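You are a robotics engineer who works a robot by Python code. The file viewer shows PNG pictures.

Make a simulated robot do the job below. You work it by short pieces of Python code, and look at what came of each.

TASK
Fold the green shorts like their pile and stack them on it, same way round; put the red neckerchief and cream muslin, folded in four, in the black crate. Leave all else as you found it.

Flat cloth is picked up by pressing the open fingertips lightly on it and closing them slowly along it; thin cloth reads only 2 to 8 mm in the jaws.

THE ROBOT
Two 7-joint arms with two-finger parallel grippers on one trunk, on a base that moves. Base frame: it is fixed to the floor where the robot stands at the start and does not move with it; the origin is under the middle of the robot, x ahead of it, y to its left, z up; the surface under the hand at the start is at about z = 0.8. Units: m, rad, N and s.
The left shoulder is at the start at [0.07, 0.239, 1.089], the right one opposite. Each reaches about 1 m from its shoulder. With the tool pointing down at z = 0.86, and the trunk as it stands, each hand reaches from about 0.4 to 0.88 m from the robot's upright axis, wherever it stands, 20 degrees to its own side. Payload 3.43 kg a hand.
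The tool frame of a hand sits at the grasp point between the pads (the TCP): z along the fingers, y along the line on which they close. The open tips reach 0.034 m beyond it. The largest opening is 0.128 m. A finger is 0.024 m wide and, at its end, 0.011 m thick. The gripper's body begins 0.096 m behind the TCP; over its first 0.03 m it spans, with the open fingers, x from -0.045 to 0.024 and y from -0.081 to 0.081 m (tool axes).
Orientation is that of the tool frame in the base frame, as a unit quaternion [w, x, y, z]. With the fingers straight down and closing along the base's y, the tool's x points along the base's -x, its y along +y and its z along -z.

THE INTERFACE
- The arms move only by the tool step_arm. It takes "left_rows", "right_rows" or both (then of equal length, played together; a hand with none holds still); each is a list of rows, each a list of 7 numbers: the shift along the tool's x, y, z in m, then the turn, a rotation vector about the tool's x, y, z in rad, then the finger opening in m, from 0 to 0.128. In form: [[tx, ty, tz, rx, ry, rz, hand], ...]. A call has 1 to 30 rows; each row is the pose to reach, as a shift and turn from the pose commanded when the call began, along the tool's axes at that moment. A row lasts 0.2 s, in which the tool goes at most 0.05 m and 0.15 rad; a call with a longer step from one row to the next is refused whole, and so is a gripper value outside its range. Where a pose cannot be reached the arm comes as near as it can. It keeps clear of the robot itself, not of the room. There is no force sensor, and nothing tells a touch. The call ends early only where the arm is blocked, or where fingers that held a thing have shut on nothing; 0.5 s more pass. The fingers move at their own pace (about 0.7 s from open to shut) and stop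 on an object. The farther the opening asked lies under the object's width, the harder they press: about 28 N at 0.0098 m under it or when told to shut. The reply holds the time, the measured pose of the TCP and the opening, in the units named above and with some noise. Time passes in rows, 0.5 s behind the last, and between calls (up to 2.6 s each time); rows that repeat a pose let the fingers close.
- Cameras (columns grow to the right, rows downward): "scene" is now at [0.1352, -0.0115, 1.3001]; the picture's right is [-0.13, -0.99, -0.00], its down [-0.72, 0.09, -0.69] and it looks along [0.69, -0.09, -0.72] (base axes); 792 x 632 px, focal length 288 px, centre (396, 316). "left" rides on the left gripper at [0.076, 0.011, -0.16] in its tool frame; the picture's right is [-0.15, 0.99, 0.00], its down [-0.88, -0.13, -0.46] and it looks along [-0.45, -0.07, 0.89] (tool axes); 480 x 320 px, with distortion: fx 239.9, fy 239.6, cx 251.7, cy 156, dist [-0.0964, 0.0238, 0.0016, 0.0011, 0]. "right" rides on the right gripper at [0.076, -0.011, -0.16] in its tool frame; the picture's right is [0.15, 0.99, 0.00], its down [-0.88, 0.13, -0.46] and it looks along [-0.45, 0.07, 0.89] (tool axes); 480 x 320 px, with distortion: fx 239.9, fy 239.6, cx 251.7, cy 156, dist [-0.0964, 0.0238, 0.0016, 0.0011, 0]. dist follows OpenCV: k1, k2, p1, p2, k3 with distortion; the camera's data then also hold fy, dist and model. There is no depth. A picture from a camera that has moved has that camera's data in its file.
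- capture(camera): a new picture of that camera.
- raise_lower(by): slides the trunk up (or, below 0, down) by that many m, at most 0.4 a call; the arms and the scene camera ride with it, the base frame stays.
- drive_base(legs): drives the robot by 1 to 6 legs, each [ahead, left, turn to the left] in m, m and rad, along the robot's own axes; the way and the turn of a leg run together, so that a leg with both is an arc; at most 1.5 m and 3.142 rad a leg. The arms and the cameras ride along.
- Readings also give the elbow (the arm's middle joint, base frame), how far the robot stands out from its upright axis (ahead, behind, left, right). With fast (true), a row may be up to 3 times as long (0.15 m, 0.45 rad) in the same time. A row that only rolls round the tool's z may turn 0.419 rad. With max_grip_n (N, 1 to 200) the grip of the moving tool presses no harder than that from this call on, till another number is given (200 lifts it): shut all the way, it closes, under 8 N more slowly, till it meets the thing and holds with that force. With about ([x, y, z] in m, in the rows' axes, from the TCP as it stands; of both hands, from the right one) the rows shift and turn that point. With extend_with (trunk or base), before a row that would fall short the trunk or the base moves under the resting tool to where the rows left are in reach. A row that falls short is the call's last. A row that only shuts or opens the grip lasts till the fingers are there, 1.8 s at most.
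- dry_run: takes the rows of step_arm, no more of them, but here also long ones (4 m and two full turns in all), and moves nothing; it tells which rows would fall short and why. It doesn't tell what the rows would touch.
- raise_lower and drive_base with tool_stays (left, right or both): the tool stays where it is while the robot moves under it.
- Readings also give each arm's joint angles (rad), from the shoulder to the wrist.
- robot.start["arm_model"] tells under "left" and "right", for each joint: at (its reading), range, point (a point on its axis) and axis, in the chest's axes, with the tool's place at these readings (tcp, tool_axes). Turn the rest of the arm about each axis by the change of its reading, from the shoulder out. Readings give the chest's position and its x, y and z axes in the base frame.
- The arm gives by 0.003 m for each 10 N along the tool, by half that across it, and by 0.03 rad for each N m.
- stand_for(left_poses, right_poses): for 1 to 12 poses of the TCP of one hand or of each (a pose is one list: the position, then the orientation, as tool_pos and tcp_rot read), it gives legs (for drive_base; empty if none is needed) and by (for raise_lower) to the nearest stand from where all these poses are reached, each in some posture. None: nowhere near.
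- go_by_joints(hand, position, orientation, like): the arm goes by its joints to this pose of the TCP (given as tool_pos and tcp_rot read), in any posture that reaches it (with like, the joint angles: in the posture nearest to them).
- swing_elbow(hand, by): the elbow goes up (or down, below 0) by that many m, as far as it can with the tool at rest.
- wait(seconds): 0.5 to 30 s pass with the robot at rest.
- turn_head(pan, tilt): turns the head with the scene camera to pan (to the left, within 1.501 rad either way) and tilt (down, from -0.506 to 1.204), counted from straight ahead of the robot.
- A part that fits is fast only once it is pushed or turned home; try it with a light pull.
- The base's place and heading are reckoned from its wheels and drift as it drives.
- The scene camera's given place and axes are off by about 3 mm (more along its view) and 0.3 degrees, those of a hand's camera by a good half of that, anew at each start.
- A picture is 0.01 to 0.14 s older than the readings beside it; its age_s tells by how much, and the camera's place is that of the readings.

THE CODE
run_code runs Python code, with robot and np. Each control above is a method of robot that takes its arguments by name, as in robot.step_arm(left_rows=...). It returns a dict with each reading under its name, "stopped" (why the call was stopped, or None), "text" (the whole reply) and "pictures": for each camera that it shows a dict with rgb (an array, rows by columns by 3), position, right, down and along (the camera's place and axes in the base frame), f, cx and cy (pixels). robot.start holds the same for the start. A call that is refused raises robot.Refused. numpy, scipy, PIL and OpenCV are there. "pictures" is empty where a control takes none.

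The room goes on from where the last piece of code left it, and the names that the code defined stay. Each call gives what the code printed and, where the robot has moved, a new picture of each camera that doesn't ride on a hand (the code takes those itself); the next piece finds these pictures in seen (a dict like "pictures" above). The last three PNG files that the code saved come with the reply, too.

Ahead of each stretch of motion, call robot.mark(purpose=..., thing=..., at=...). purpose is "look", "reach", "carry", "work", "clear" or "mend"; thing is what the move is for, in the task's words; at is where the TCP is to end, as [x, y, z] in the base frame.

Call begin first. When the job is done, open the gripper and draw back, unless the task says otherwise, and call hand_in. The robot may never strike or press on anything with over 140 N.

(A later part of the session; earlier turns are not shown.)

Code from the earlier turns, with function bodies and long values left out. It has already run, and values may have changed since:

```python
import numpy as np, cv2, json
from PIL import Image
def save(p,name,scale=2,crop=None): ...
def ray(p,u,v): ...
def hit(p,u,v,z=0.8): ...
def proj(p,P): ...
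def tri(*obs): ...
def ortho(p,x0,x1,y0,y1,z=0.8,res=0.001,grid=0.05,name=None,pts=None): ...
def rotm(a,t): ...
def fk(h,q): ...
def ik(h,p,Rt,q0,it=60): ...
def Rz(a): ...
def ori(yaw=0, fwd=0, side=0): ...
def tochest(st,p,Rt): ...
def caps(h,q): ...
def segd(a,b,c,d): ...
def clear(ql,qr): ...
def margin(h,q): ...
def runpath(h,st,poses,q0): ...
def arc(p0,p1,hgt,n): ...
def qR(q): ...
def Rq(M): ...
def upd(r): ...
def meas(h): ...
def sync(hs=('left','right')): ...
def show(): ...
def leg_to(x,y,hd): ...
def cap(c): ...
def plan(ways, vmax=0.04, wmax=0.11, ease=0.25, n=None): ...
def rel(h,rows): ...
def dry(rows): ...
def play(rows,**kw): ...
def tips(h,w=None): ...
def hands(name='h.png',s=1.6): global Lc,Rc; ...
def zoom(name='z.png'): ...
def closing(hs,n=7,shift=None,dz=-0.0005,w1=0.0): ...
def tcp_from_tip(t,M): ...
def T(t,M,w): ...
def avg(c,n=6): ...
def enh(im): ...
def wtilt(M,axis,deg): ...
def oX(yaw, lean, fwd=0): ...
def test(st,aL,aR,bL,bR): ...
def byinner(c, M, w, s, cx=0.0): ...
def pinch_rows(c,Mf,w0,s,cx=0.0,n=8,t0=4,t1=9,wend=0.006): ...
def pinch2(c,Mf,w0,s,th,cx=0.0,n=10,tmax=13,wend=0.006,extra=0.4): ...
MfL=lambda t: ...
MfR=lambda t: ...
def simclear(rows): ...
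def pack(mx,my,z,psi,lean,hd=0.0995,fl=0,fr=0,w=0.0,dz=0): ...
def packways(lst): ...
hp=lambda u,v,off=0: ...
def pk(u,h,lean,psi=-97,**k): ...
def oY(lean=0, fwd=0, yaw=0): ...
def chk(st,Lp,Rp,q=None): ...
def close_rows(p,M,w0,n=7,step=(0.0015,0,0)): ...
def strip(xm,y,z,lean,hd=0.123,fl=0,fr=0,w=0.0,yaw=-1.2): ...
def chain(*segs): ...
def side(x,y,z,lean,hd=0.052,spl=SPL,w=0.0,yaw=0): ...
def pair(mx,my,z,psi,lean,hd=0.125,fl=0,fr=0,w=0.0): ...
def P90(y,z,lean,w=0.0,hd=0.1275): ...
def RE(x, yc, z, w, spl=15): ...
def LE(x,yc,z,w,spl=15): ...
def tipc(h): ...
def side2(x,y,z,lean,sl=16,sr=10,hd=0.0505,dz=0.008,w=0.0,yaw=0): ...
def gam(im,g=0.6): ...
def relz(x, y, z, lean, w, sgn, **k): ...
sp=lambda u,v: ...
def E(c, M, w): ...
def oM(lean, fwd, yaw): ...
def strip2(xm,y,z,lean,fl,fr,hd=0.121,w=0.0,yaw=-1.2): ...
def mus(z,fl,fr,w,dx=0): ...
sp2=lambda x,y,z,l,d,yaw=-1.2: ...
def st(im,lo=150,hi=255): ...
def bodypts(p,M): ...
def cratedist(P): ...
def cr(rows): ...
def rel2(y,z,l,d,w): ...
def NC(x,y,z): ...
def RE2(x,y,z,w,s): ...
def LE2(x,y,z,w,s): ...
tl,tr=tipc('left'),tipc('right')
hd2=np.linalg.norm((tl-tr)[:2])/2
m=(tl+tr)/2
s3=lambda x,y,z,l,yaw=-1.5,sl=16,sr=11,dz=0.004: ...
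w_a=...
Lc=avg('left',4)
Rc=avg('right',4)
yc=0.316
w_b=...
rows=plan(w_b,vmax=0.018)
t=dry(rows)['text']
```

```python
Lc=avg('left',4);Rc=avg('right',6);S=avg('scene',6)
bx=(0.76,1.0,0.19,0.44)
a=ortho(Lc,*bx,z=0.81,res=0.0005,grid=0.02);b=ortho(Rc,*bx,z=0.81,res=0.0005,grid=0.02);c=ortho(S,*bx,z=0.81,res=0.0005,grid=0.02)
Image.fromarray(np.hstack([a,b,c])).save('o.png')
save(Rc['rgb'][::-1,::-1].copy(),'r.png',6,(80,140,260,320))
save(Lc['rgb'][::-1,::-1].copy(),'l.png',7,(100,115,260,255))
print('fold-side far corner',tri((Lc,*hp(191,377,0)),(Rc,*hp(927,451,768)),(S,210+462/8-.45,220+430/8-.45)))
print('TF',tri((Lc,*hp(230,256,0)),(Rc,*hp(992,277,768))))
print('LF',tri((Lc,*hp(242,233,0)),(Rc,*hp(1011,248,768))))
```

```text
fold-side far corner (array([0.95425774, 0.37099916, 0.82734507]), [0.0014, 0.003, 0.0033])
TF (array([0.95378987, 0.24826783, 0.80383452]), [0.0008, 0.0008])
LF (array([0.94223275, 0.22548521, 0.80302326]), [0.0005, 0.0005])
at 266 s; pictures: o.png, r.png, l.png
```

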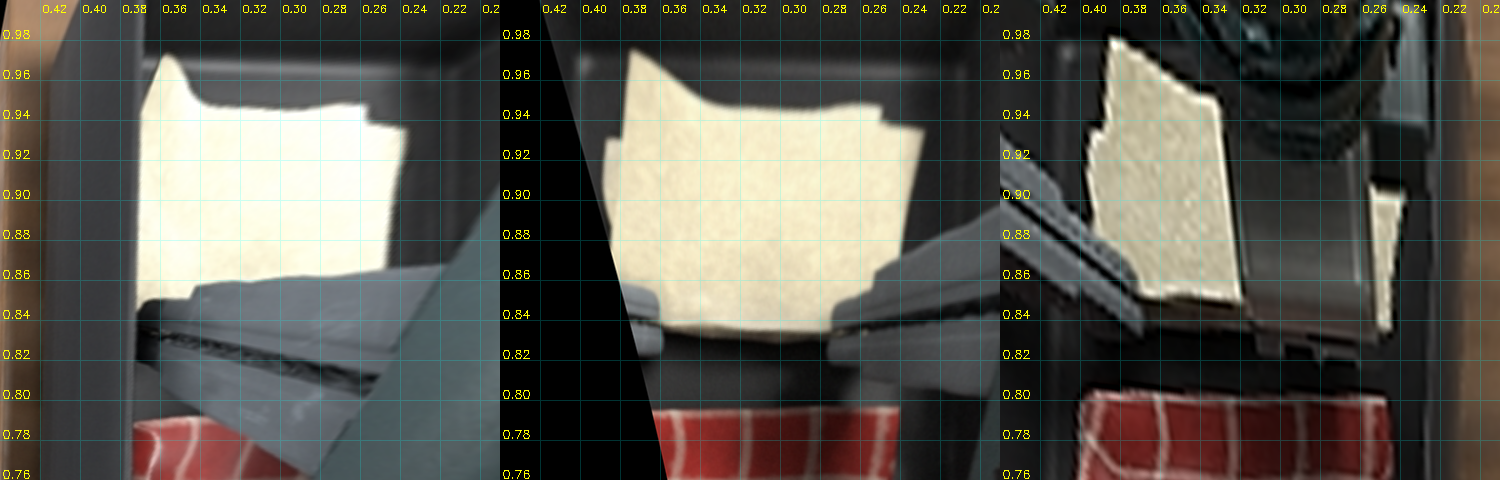

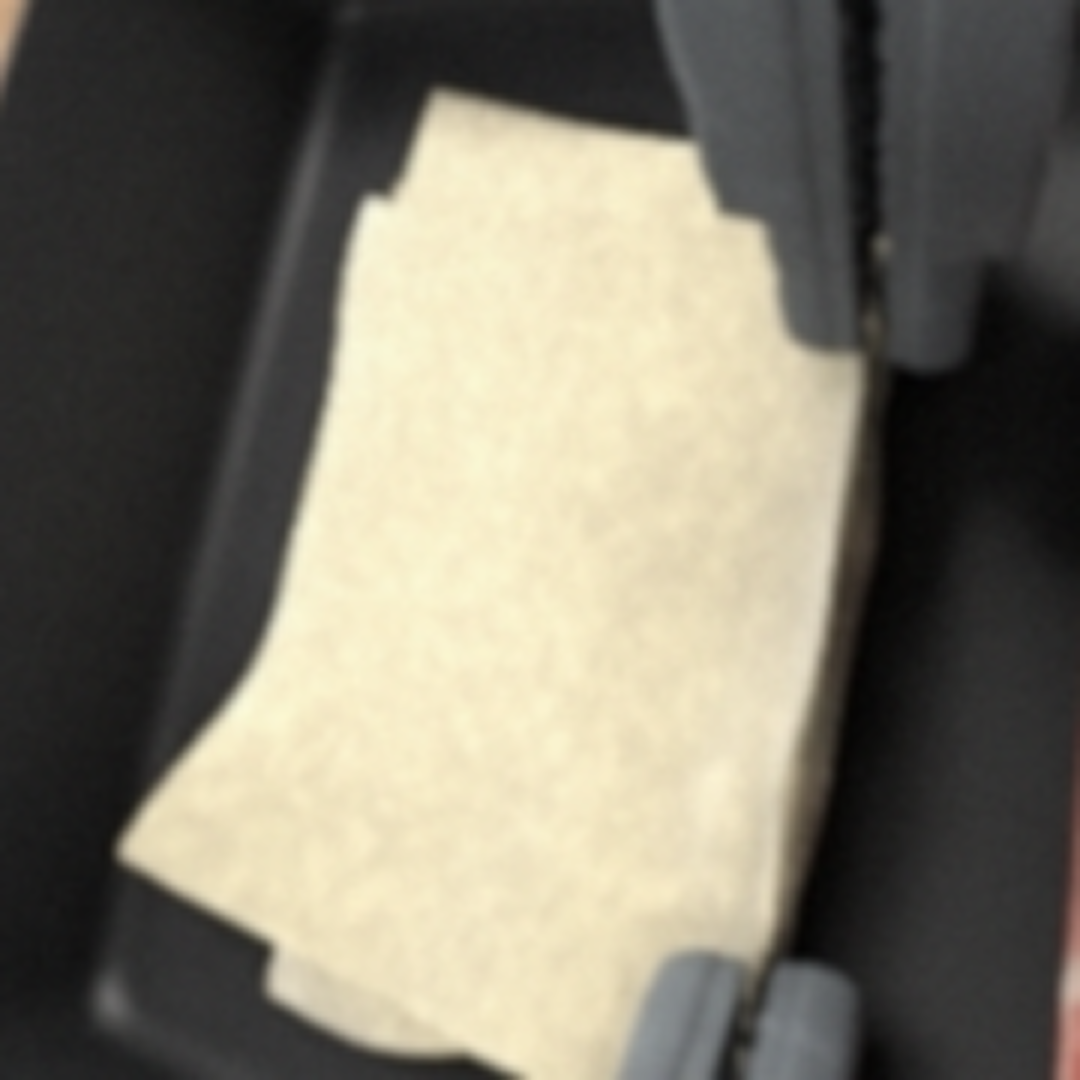

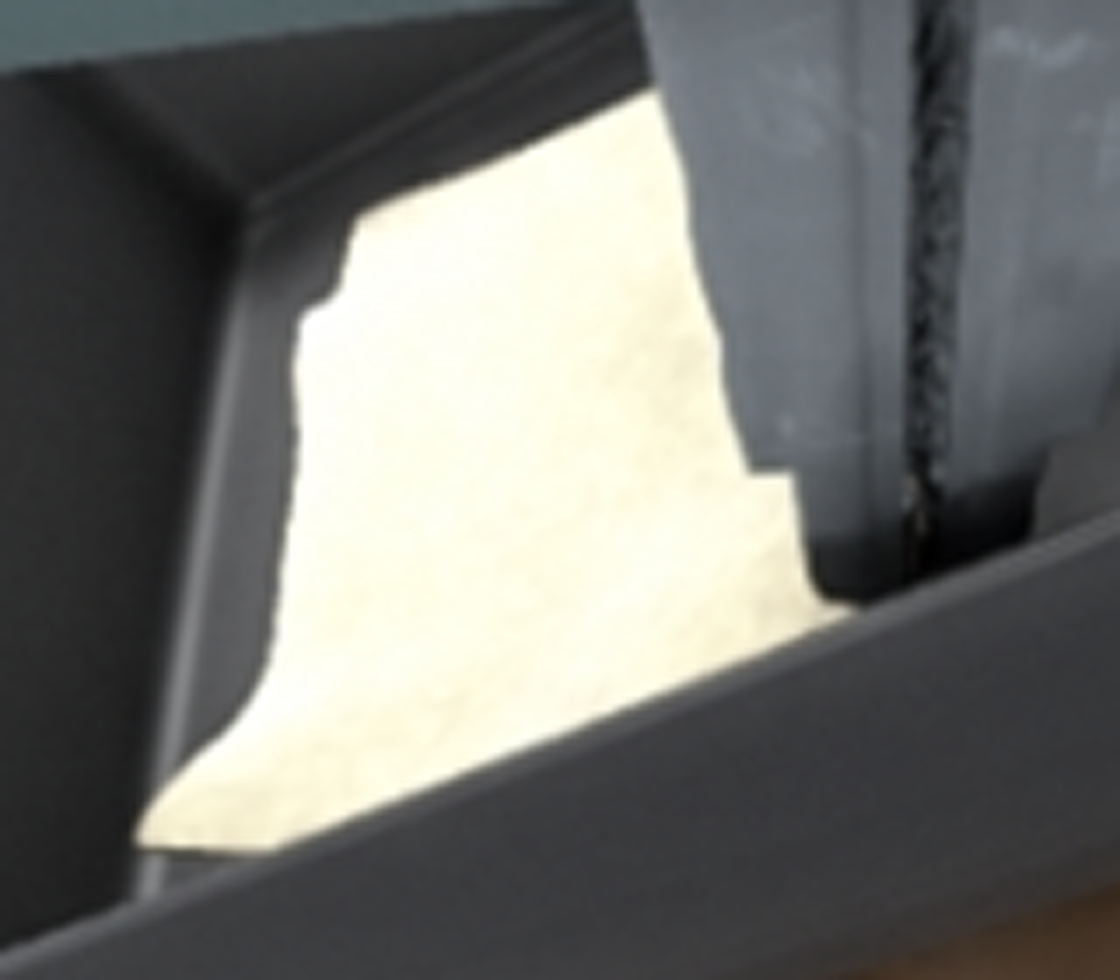

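```python
k=dict(yaw=-1.5,dz=0.004,sl=15,sr=11,hd=hd2)
w1=packways([relz(0.83,yc,0.82,25,0.016,-1,**k)])
w2=packways([relz(0.818,yc,0.822,18,0.016,-1,**k),relz(0.806,yc,0.826,9,0.016,-1,**k),relz(0.80,yc,0.855,4,0.018,-1,**k),relz(0.79,yc-0.003,0.94,2,0.05,-1,**k)])
rows=chain((w1,dict(n=2,ease=0.0)),(w2,dict(vmax=0.018,wmax=0.07)))
t=dry(rows)['text']; print(len(rows['left']),t[:200],simclear(rows)[0].min(),{h:v.min() for h,v in cr(rows).items()})
if t.startswith('every row'):
    robot.mark(purpose='clear',thing='cream muslin',at=list(np.round(w2['right'][-1][0],3)))
    play(rows); show(); hands(); S=avg('scene',4); save(gam(S['rgb'],0.8),'s.png',8,(200,240,350,400))
```

```text
16 every row is in reach 0.05 {'left': np.float64(0.025), 'right': np.float64(0.024)}
left [0.8145 0.3721 0.9758] cmd [0.8154 0.3718 0.9757] z [ 0.03 -0.26 -0.96] y [ 1.   -0.02  0.04] w 0.0485 q [2.016, 0.794, -1.934, 1.653, 2.033, -1.297, -0.822] elb [0.545, 0.653, 1.217]
right [0.8117 0.2557 0.9724] cmd [0.8123 0.2553 0.9722] z [ 0.04  0.19 -0.98] y [ 1.   -0.03  0.03] w 0.0512 q [1.82, 0.047, -1.635, 1.302, -1.293, 1.389, -0.311] elb [0.657, -0.099, 1.193]
t 270.4 base [0.1746, 0.1337, -0.015] chest [0.1781, 0.1357, 1.0888] stopped None
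at 270 s; pictures: scene, h.png, s.png
```

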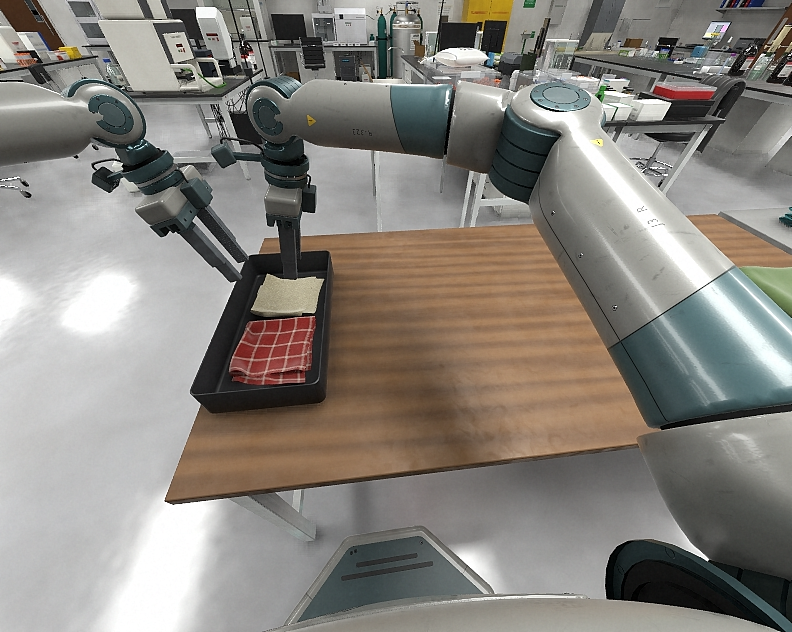

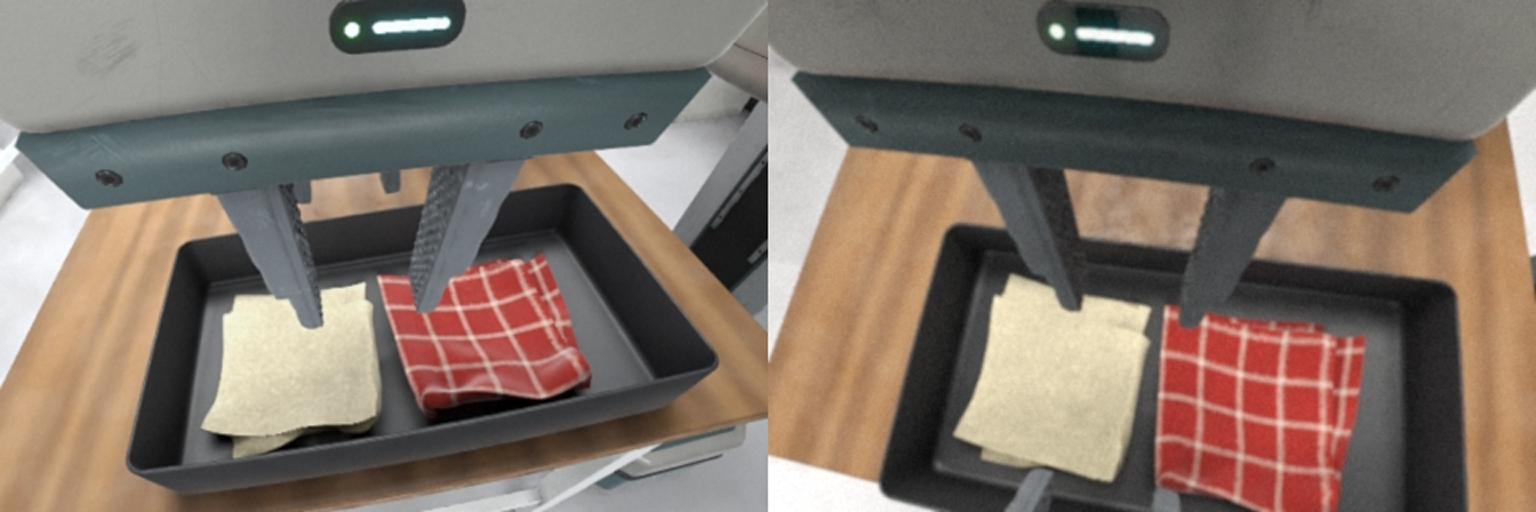

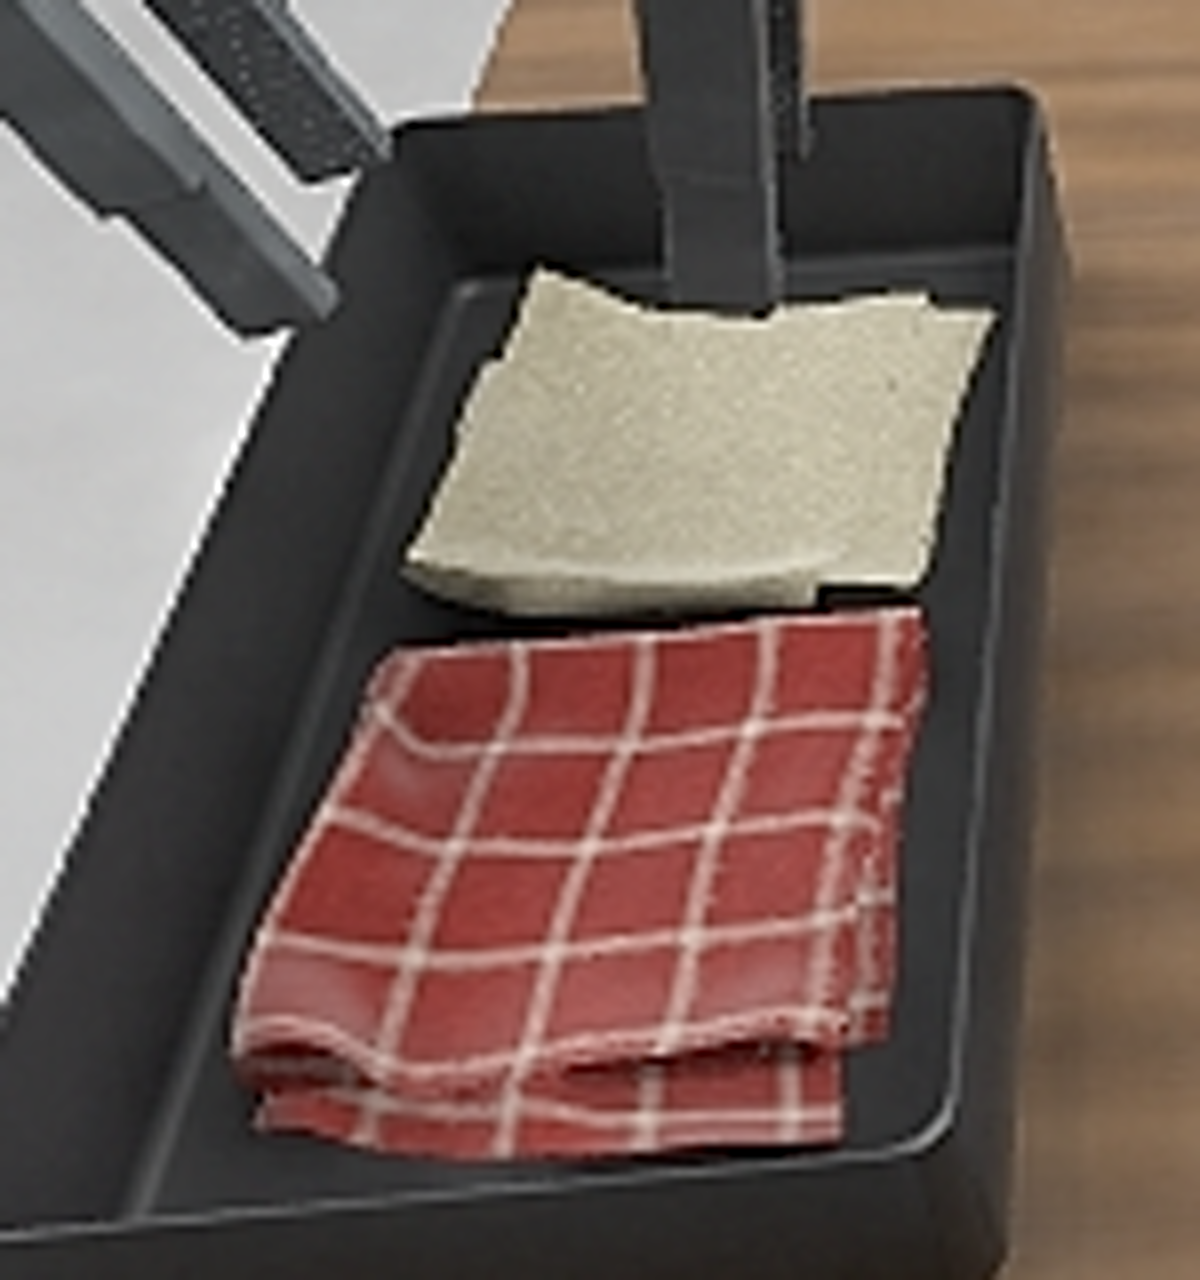

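```python
Lc=avg('left',6);Rc=avg('right',6)
bx=(0.56,1.0,0.19,0.44)
a=ortho(Lc,*bx,z=0.81,res=0.0005,grid=0.02);b=ortho(Rc,*bx,z=0.81,res=0.0005,grid=0.02);c=ortho(S,*bx,z=0.81,res=0.0005,grid=0.02)
Image.fromarray(np.hstack([a,b,c])).save('o.png')
save(Lc['rgb'][::-1,::-1].copy(),'l.png',6,(115,150,380,300))
sq=lambda u,v:(200+u/8-.45,240+v/8-.45)
print('far fold corner',tri((Lc,*hp(202,429,0)),(Rc,*hp(953,435,768)),(S,*sq(538,266))))
print('near fold corner',tri((Lc,*hp(377,421,0)),(Rc,*hp(1113,482,768)),(S,*sq(408,565))))
print('inner crease end',tri((Lc,*hp(366,283,0)),(Rc,*hp(1150,307,768)),(S,*sq(925,580))))
print('bottom fold corner',tri((Lc,*hp(234,457,0)),(Rc,*hp(981,459,768))))
```

```text
far fold corner (array([0.95190383, 0.37147594, 0.83079918]), [0.0025, 0.0038, 0.0027])
near fold corner (array([0.82070595, 0.38777597, 0.8260963 ]), [0.0017, 0.0038, 0.0026])
inner crease end (array([0.80731997, 0.24557241, 0.81263489]), [0.0028, 0.0017, 0.0017])
bottom fold corner (array([0.93597066, 0.38912453, 0.8021097 ]), [0.0005, 0.0005])
at 270 s; pictures: o.png, l.png
```

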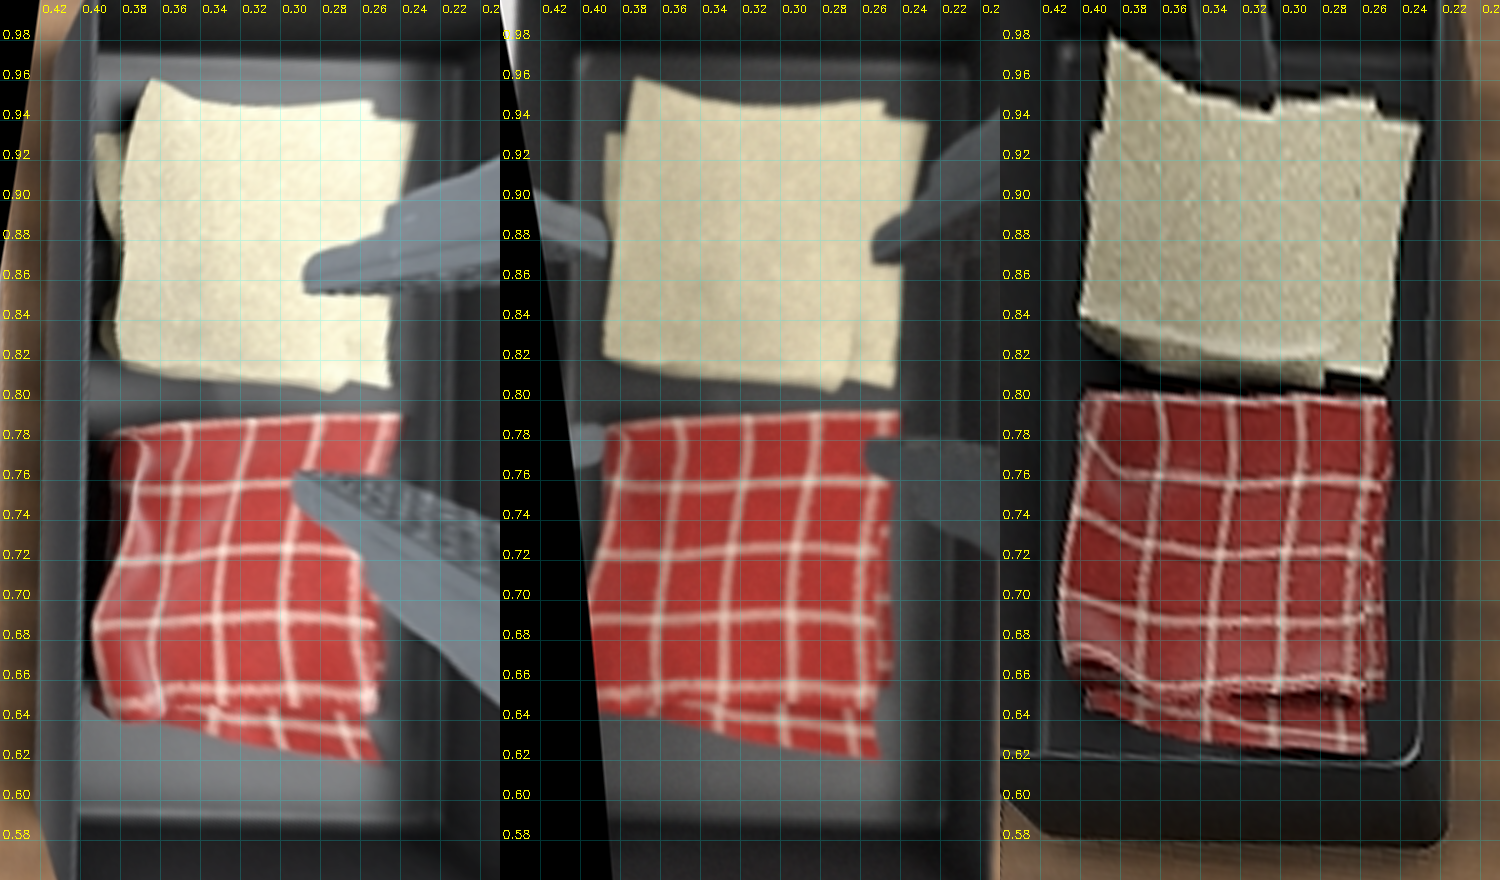

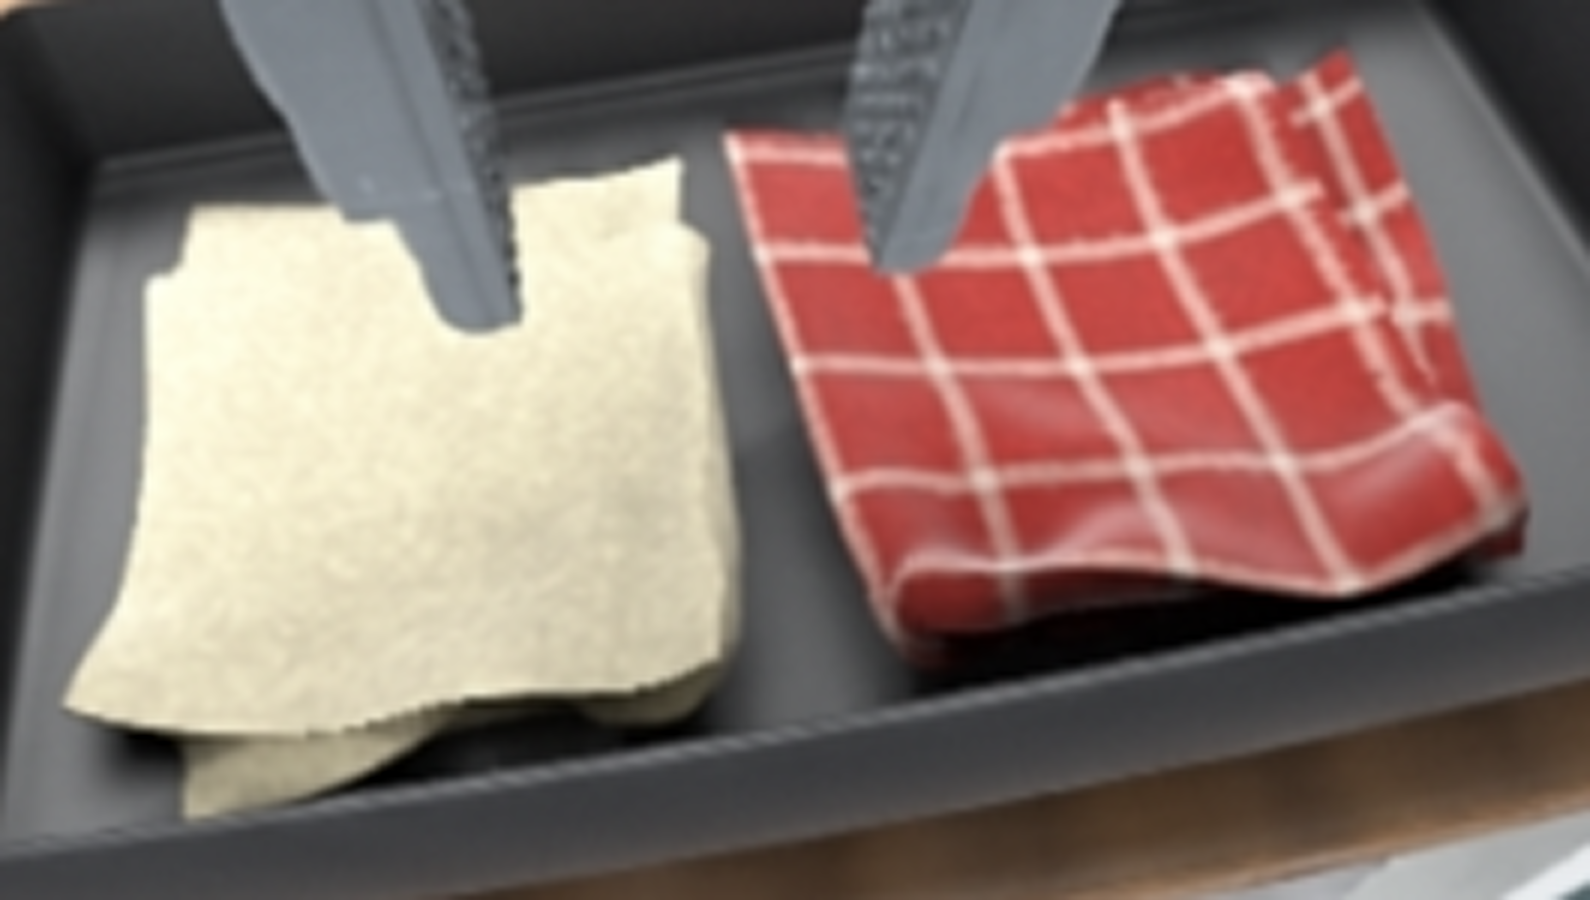

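```python
wz={'left':[T([0.74,0.39,0.99],oX(0,0,12),0.09),T([0.60,0.46,1.02],oX(0,0,5),0.128)],
    'right':[T([0.75,0.15,0.99],oX(0,0,-8),0.09),T([0.60,-0.14,1.02],oX(0,0,-5),0.128)]}
rows=plan(wz,vmax=0.042)
t=dry(rows)['text']; print(len(rows['left']),t[:200],simclear(rows)[0].min())
if t.startswith('every row'):
    robot.mark(purpose='clear',thing='black crate',at=list(np.round(wz['right'][-1][0],3)))
    play(rows); show(); hands(); S=avg('scene',3); save(S,'s.png',2)
```

```text
15 every row is in reach 0.05
left [0.599  0.4622 1.0531] cmd [0.6    0.463  1.0539] z [ 0.   -0.09 -1.  ] y [1. 0. 0.] w 0.128 q [2.375, 1.155, -1.92, 2.189, 2.094, -1.637, -0.543] elb [0.398, 0.75, 1.227]
right [ 0.5981 -0.1423  1.0522] cmd [ 0.6    -0.143   1.0539] z [ 0.01  0.09 -1.  ] y [ 1.   -0.    0.01] w 0.128 q [2.056, 1.033, -1.534, 2.213, -1.072, 1.689, -0.34] elb [0.454, -0.46, 1.206]
t 274.7 base [0.1745, 0.1337, -0.015] chest [0.1763, 0.1343, 1.0892] stopped None
at 275 s; pictures: scene, h.png, s.png
```

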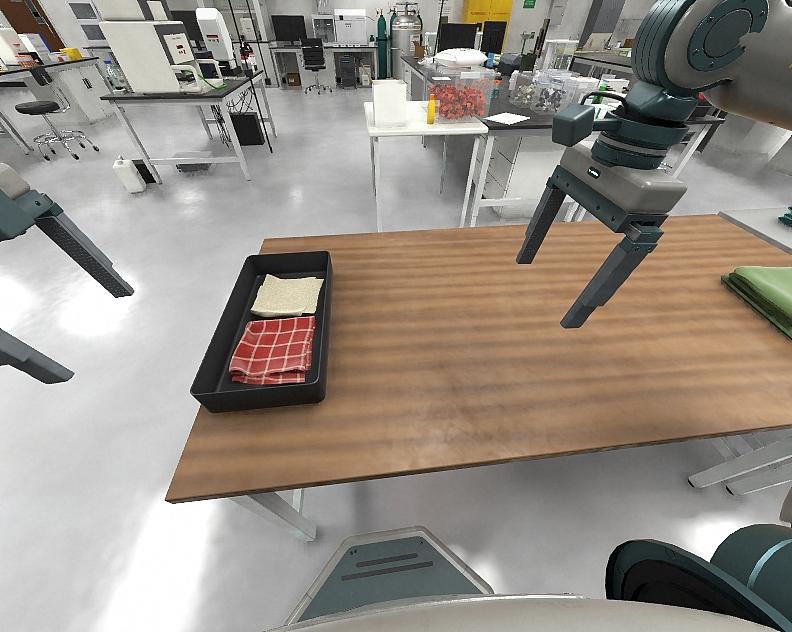

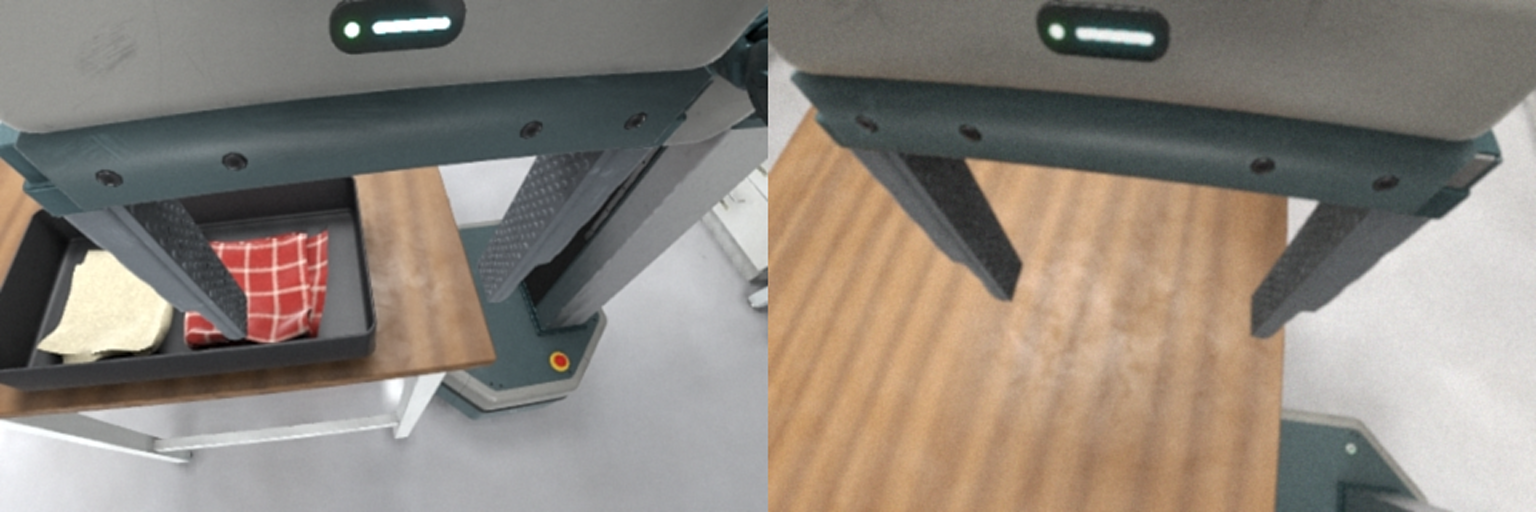

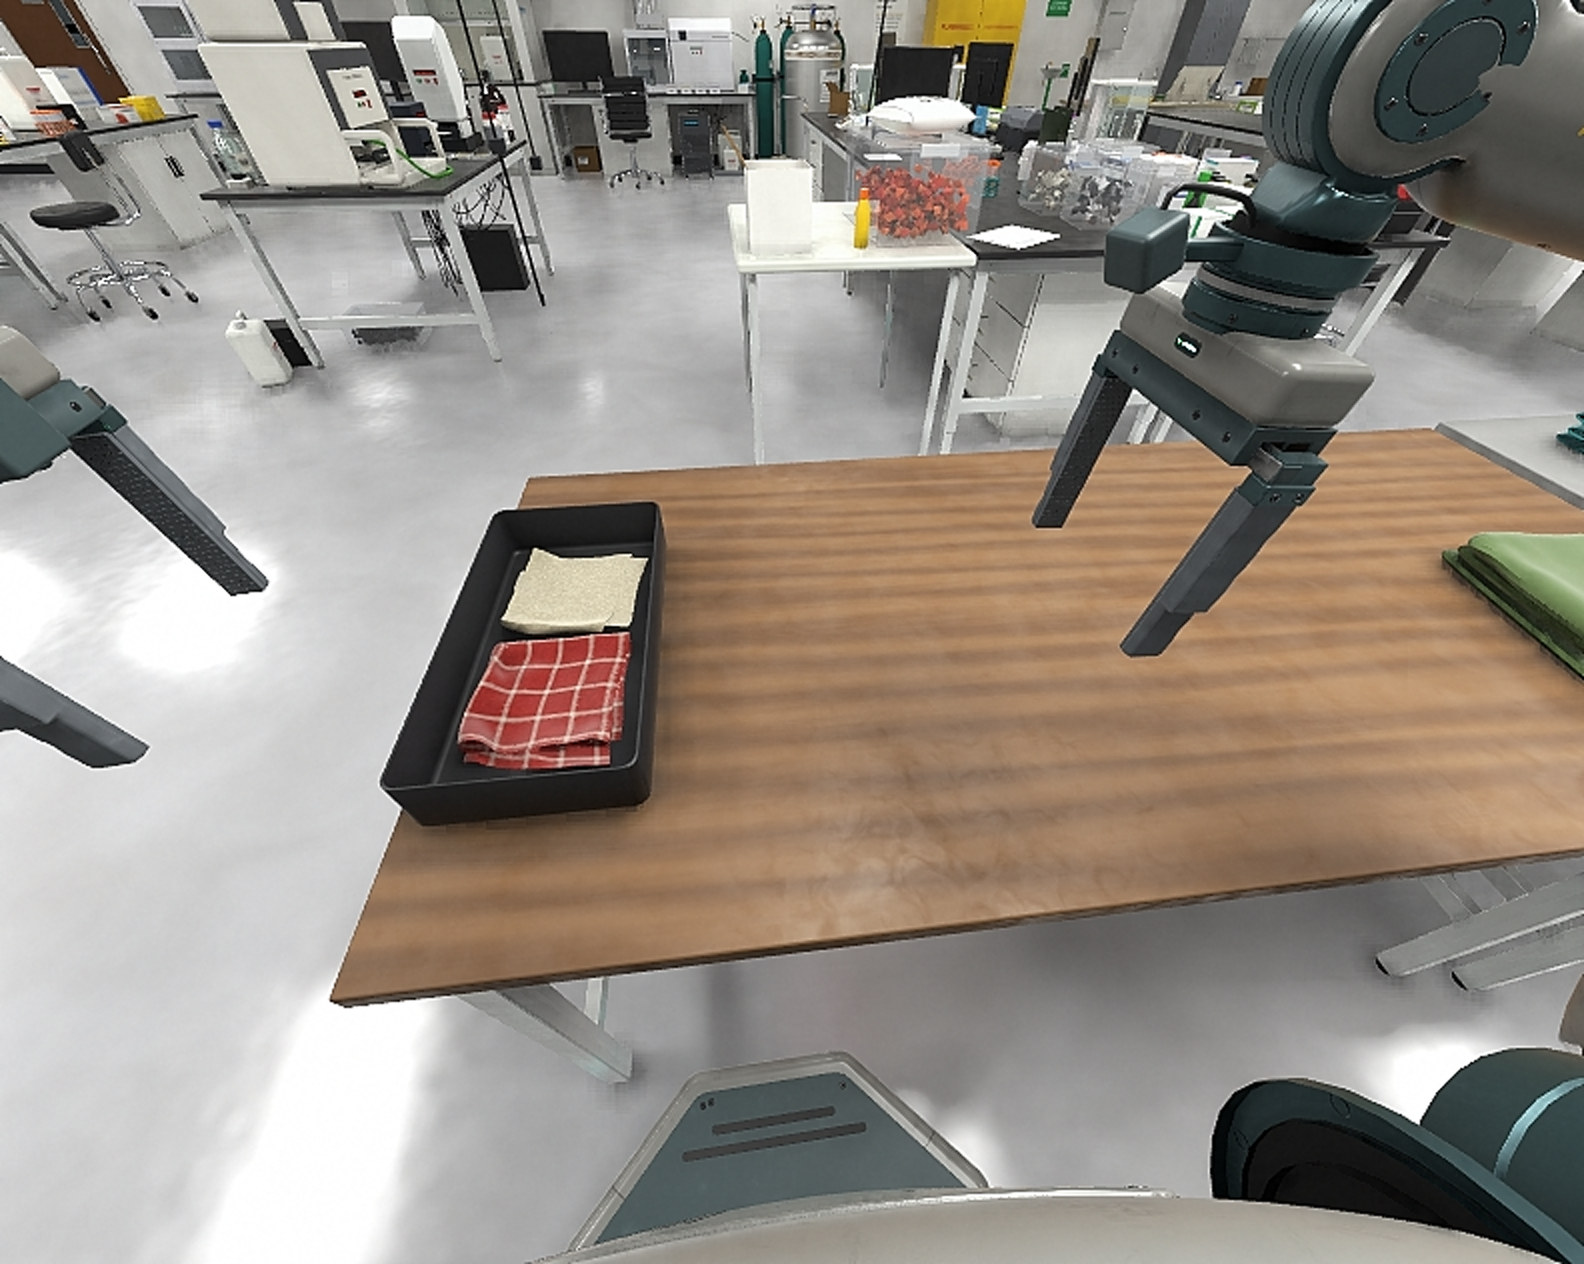

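```python
robot.mark(purpose='look',thing='green shorts',at=[0.6,-0.143,1.054])
upd(robot.turn_head(pan=-0.5,tilt=0.75))
S=avg('scene',4); save(S,'s.png',5,(520,170,792,360))
```

```text
at 276 s; pictures: scene, s.png
```

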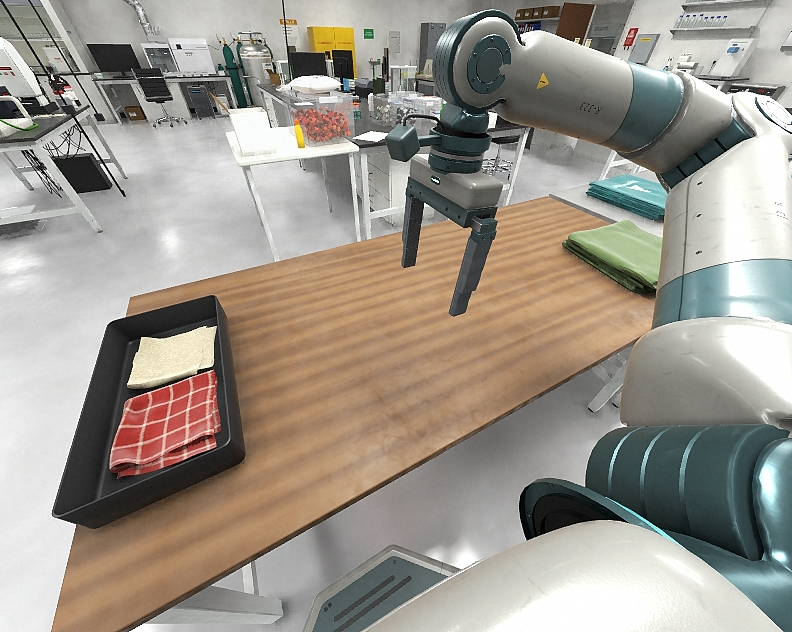

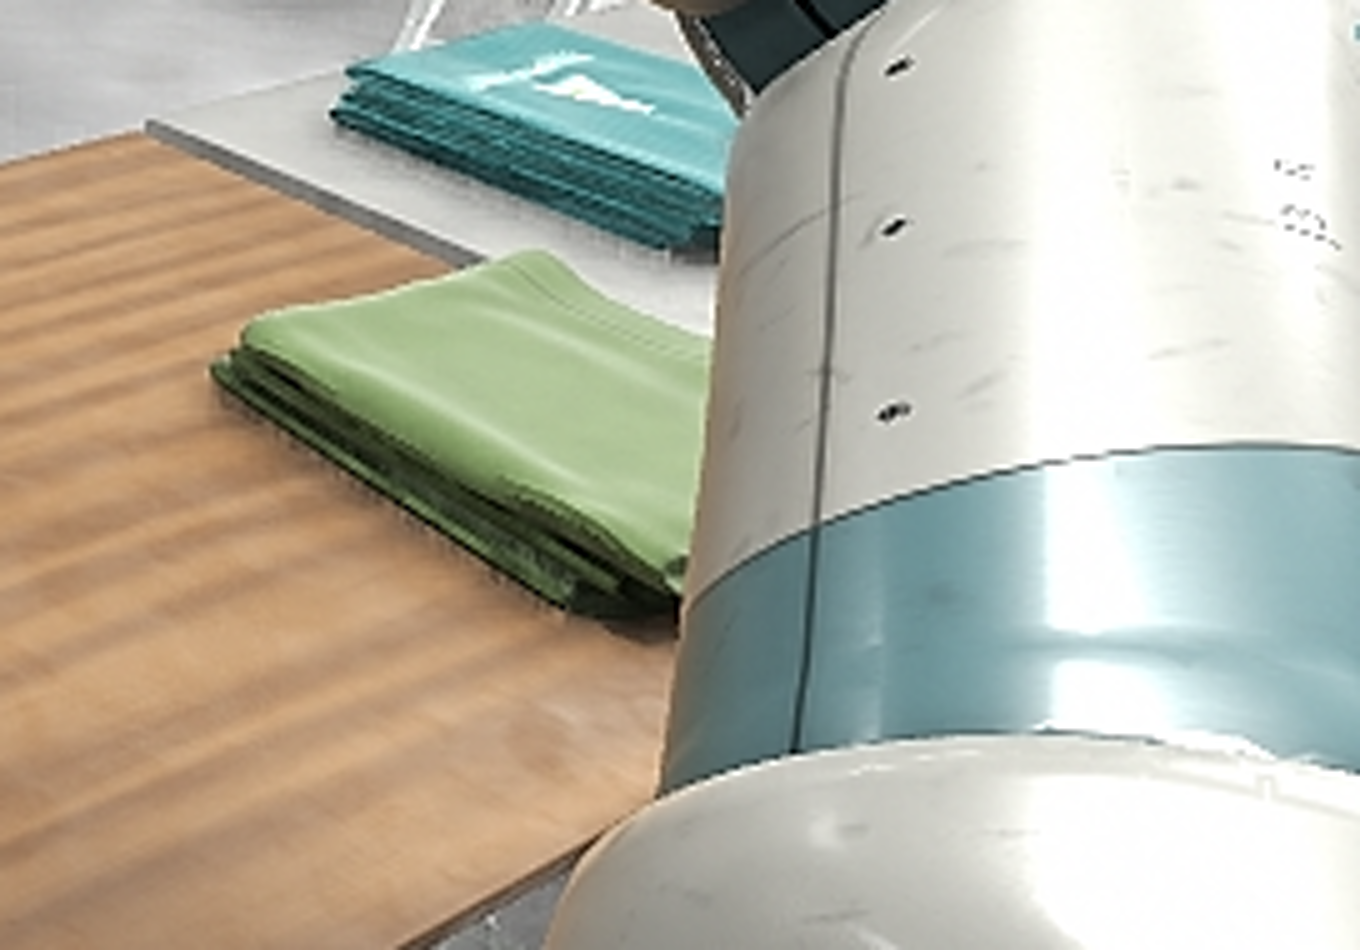

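Request:
hand_in()

```text
Handed in.
```

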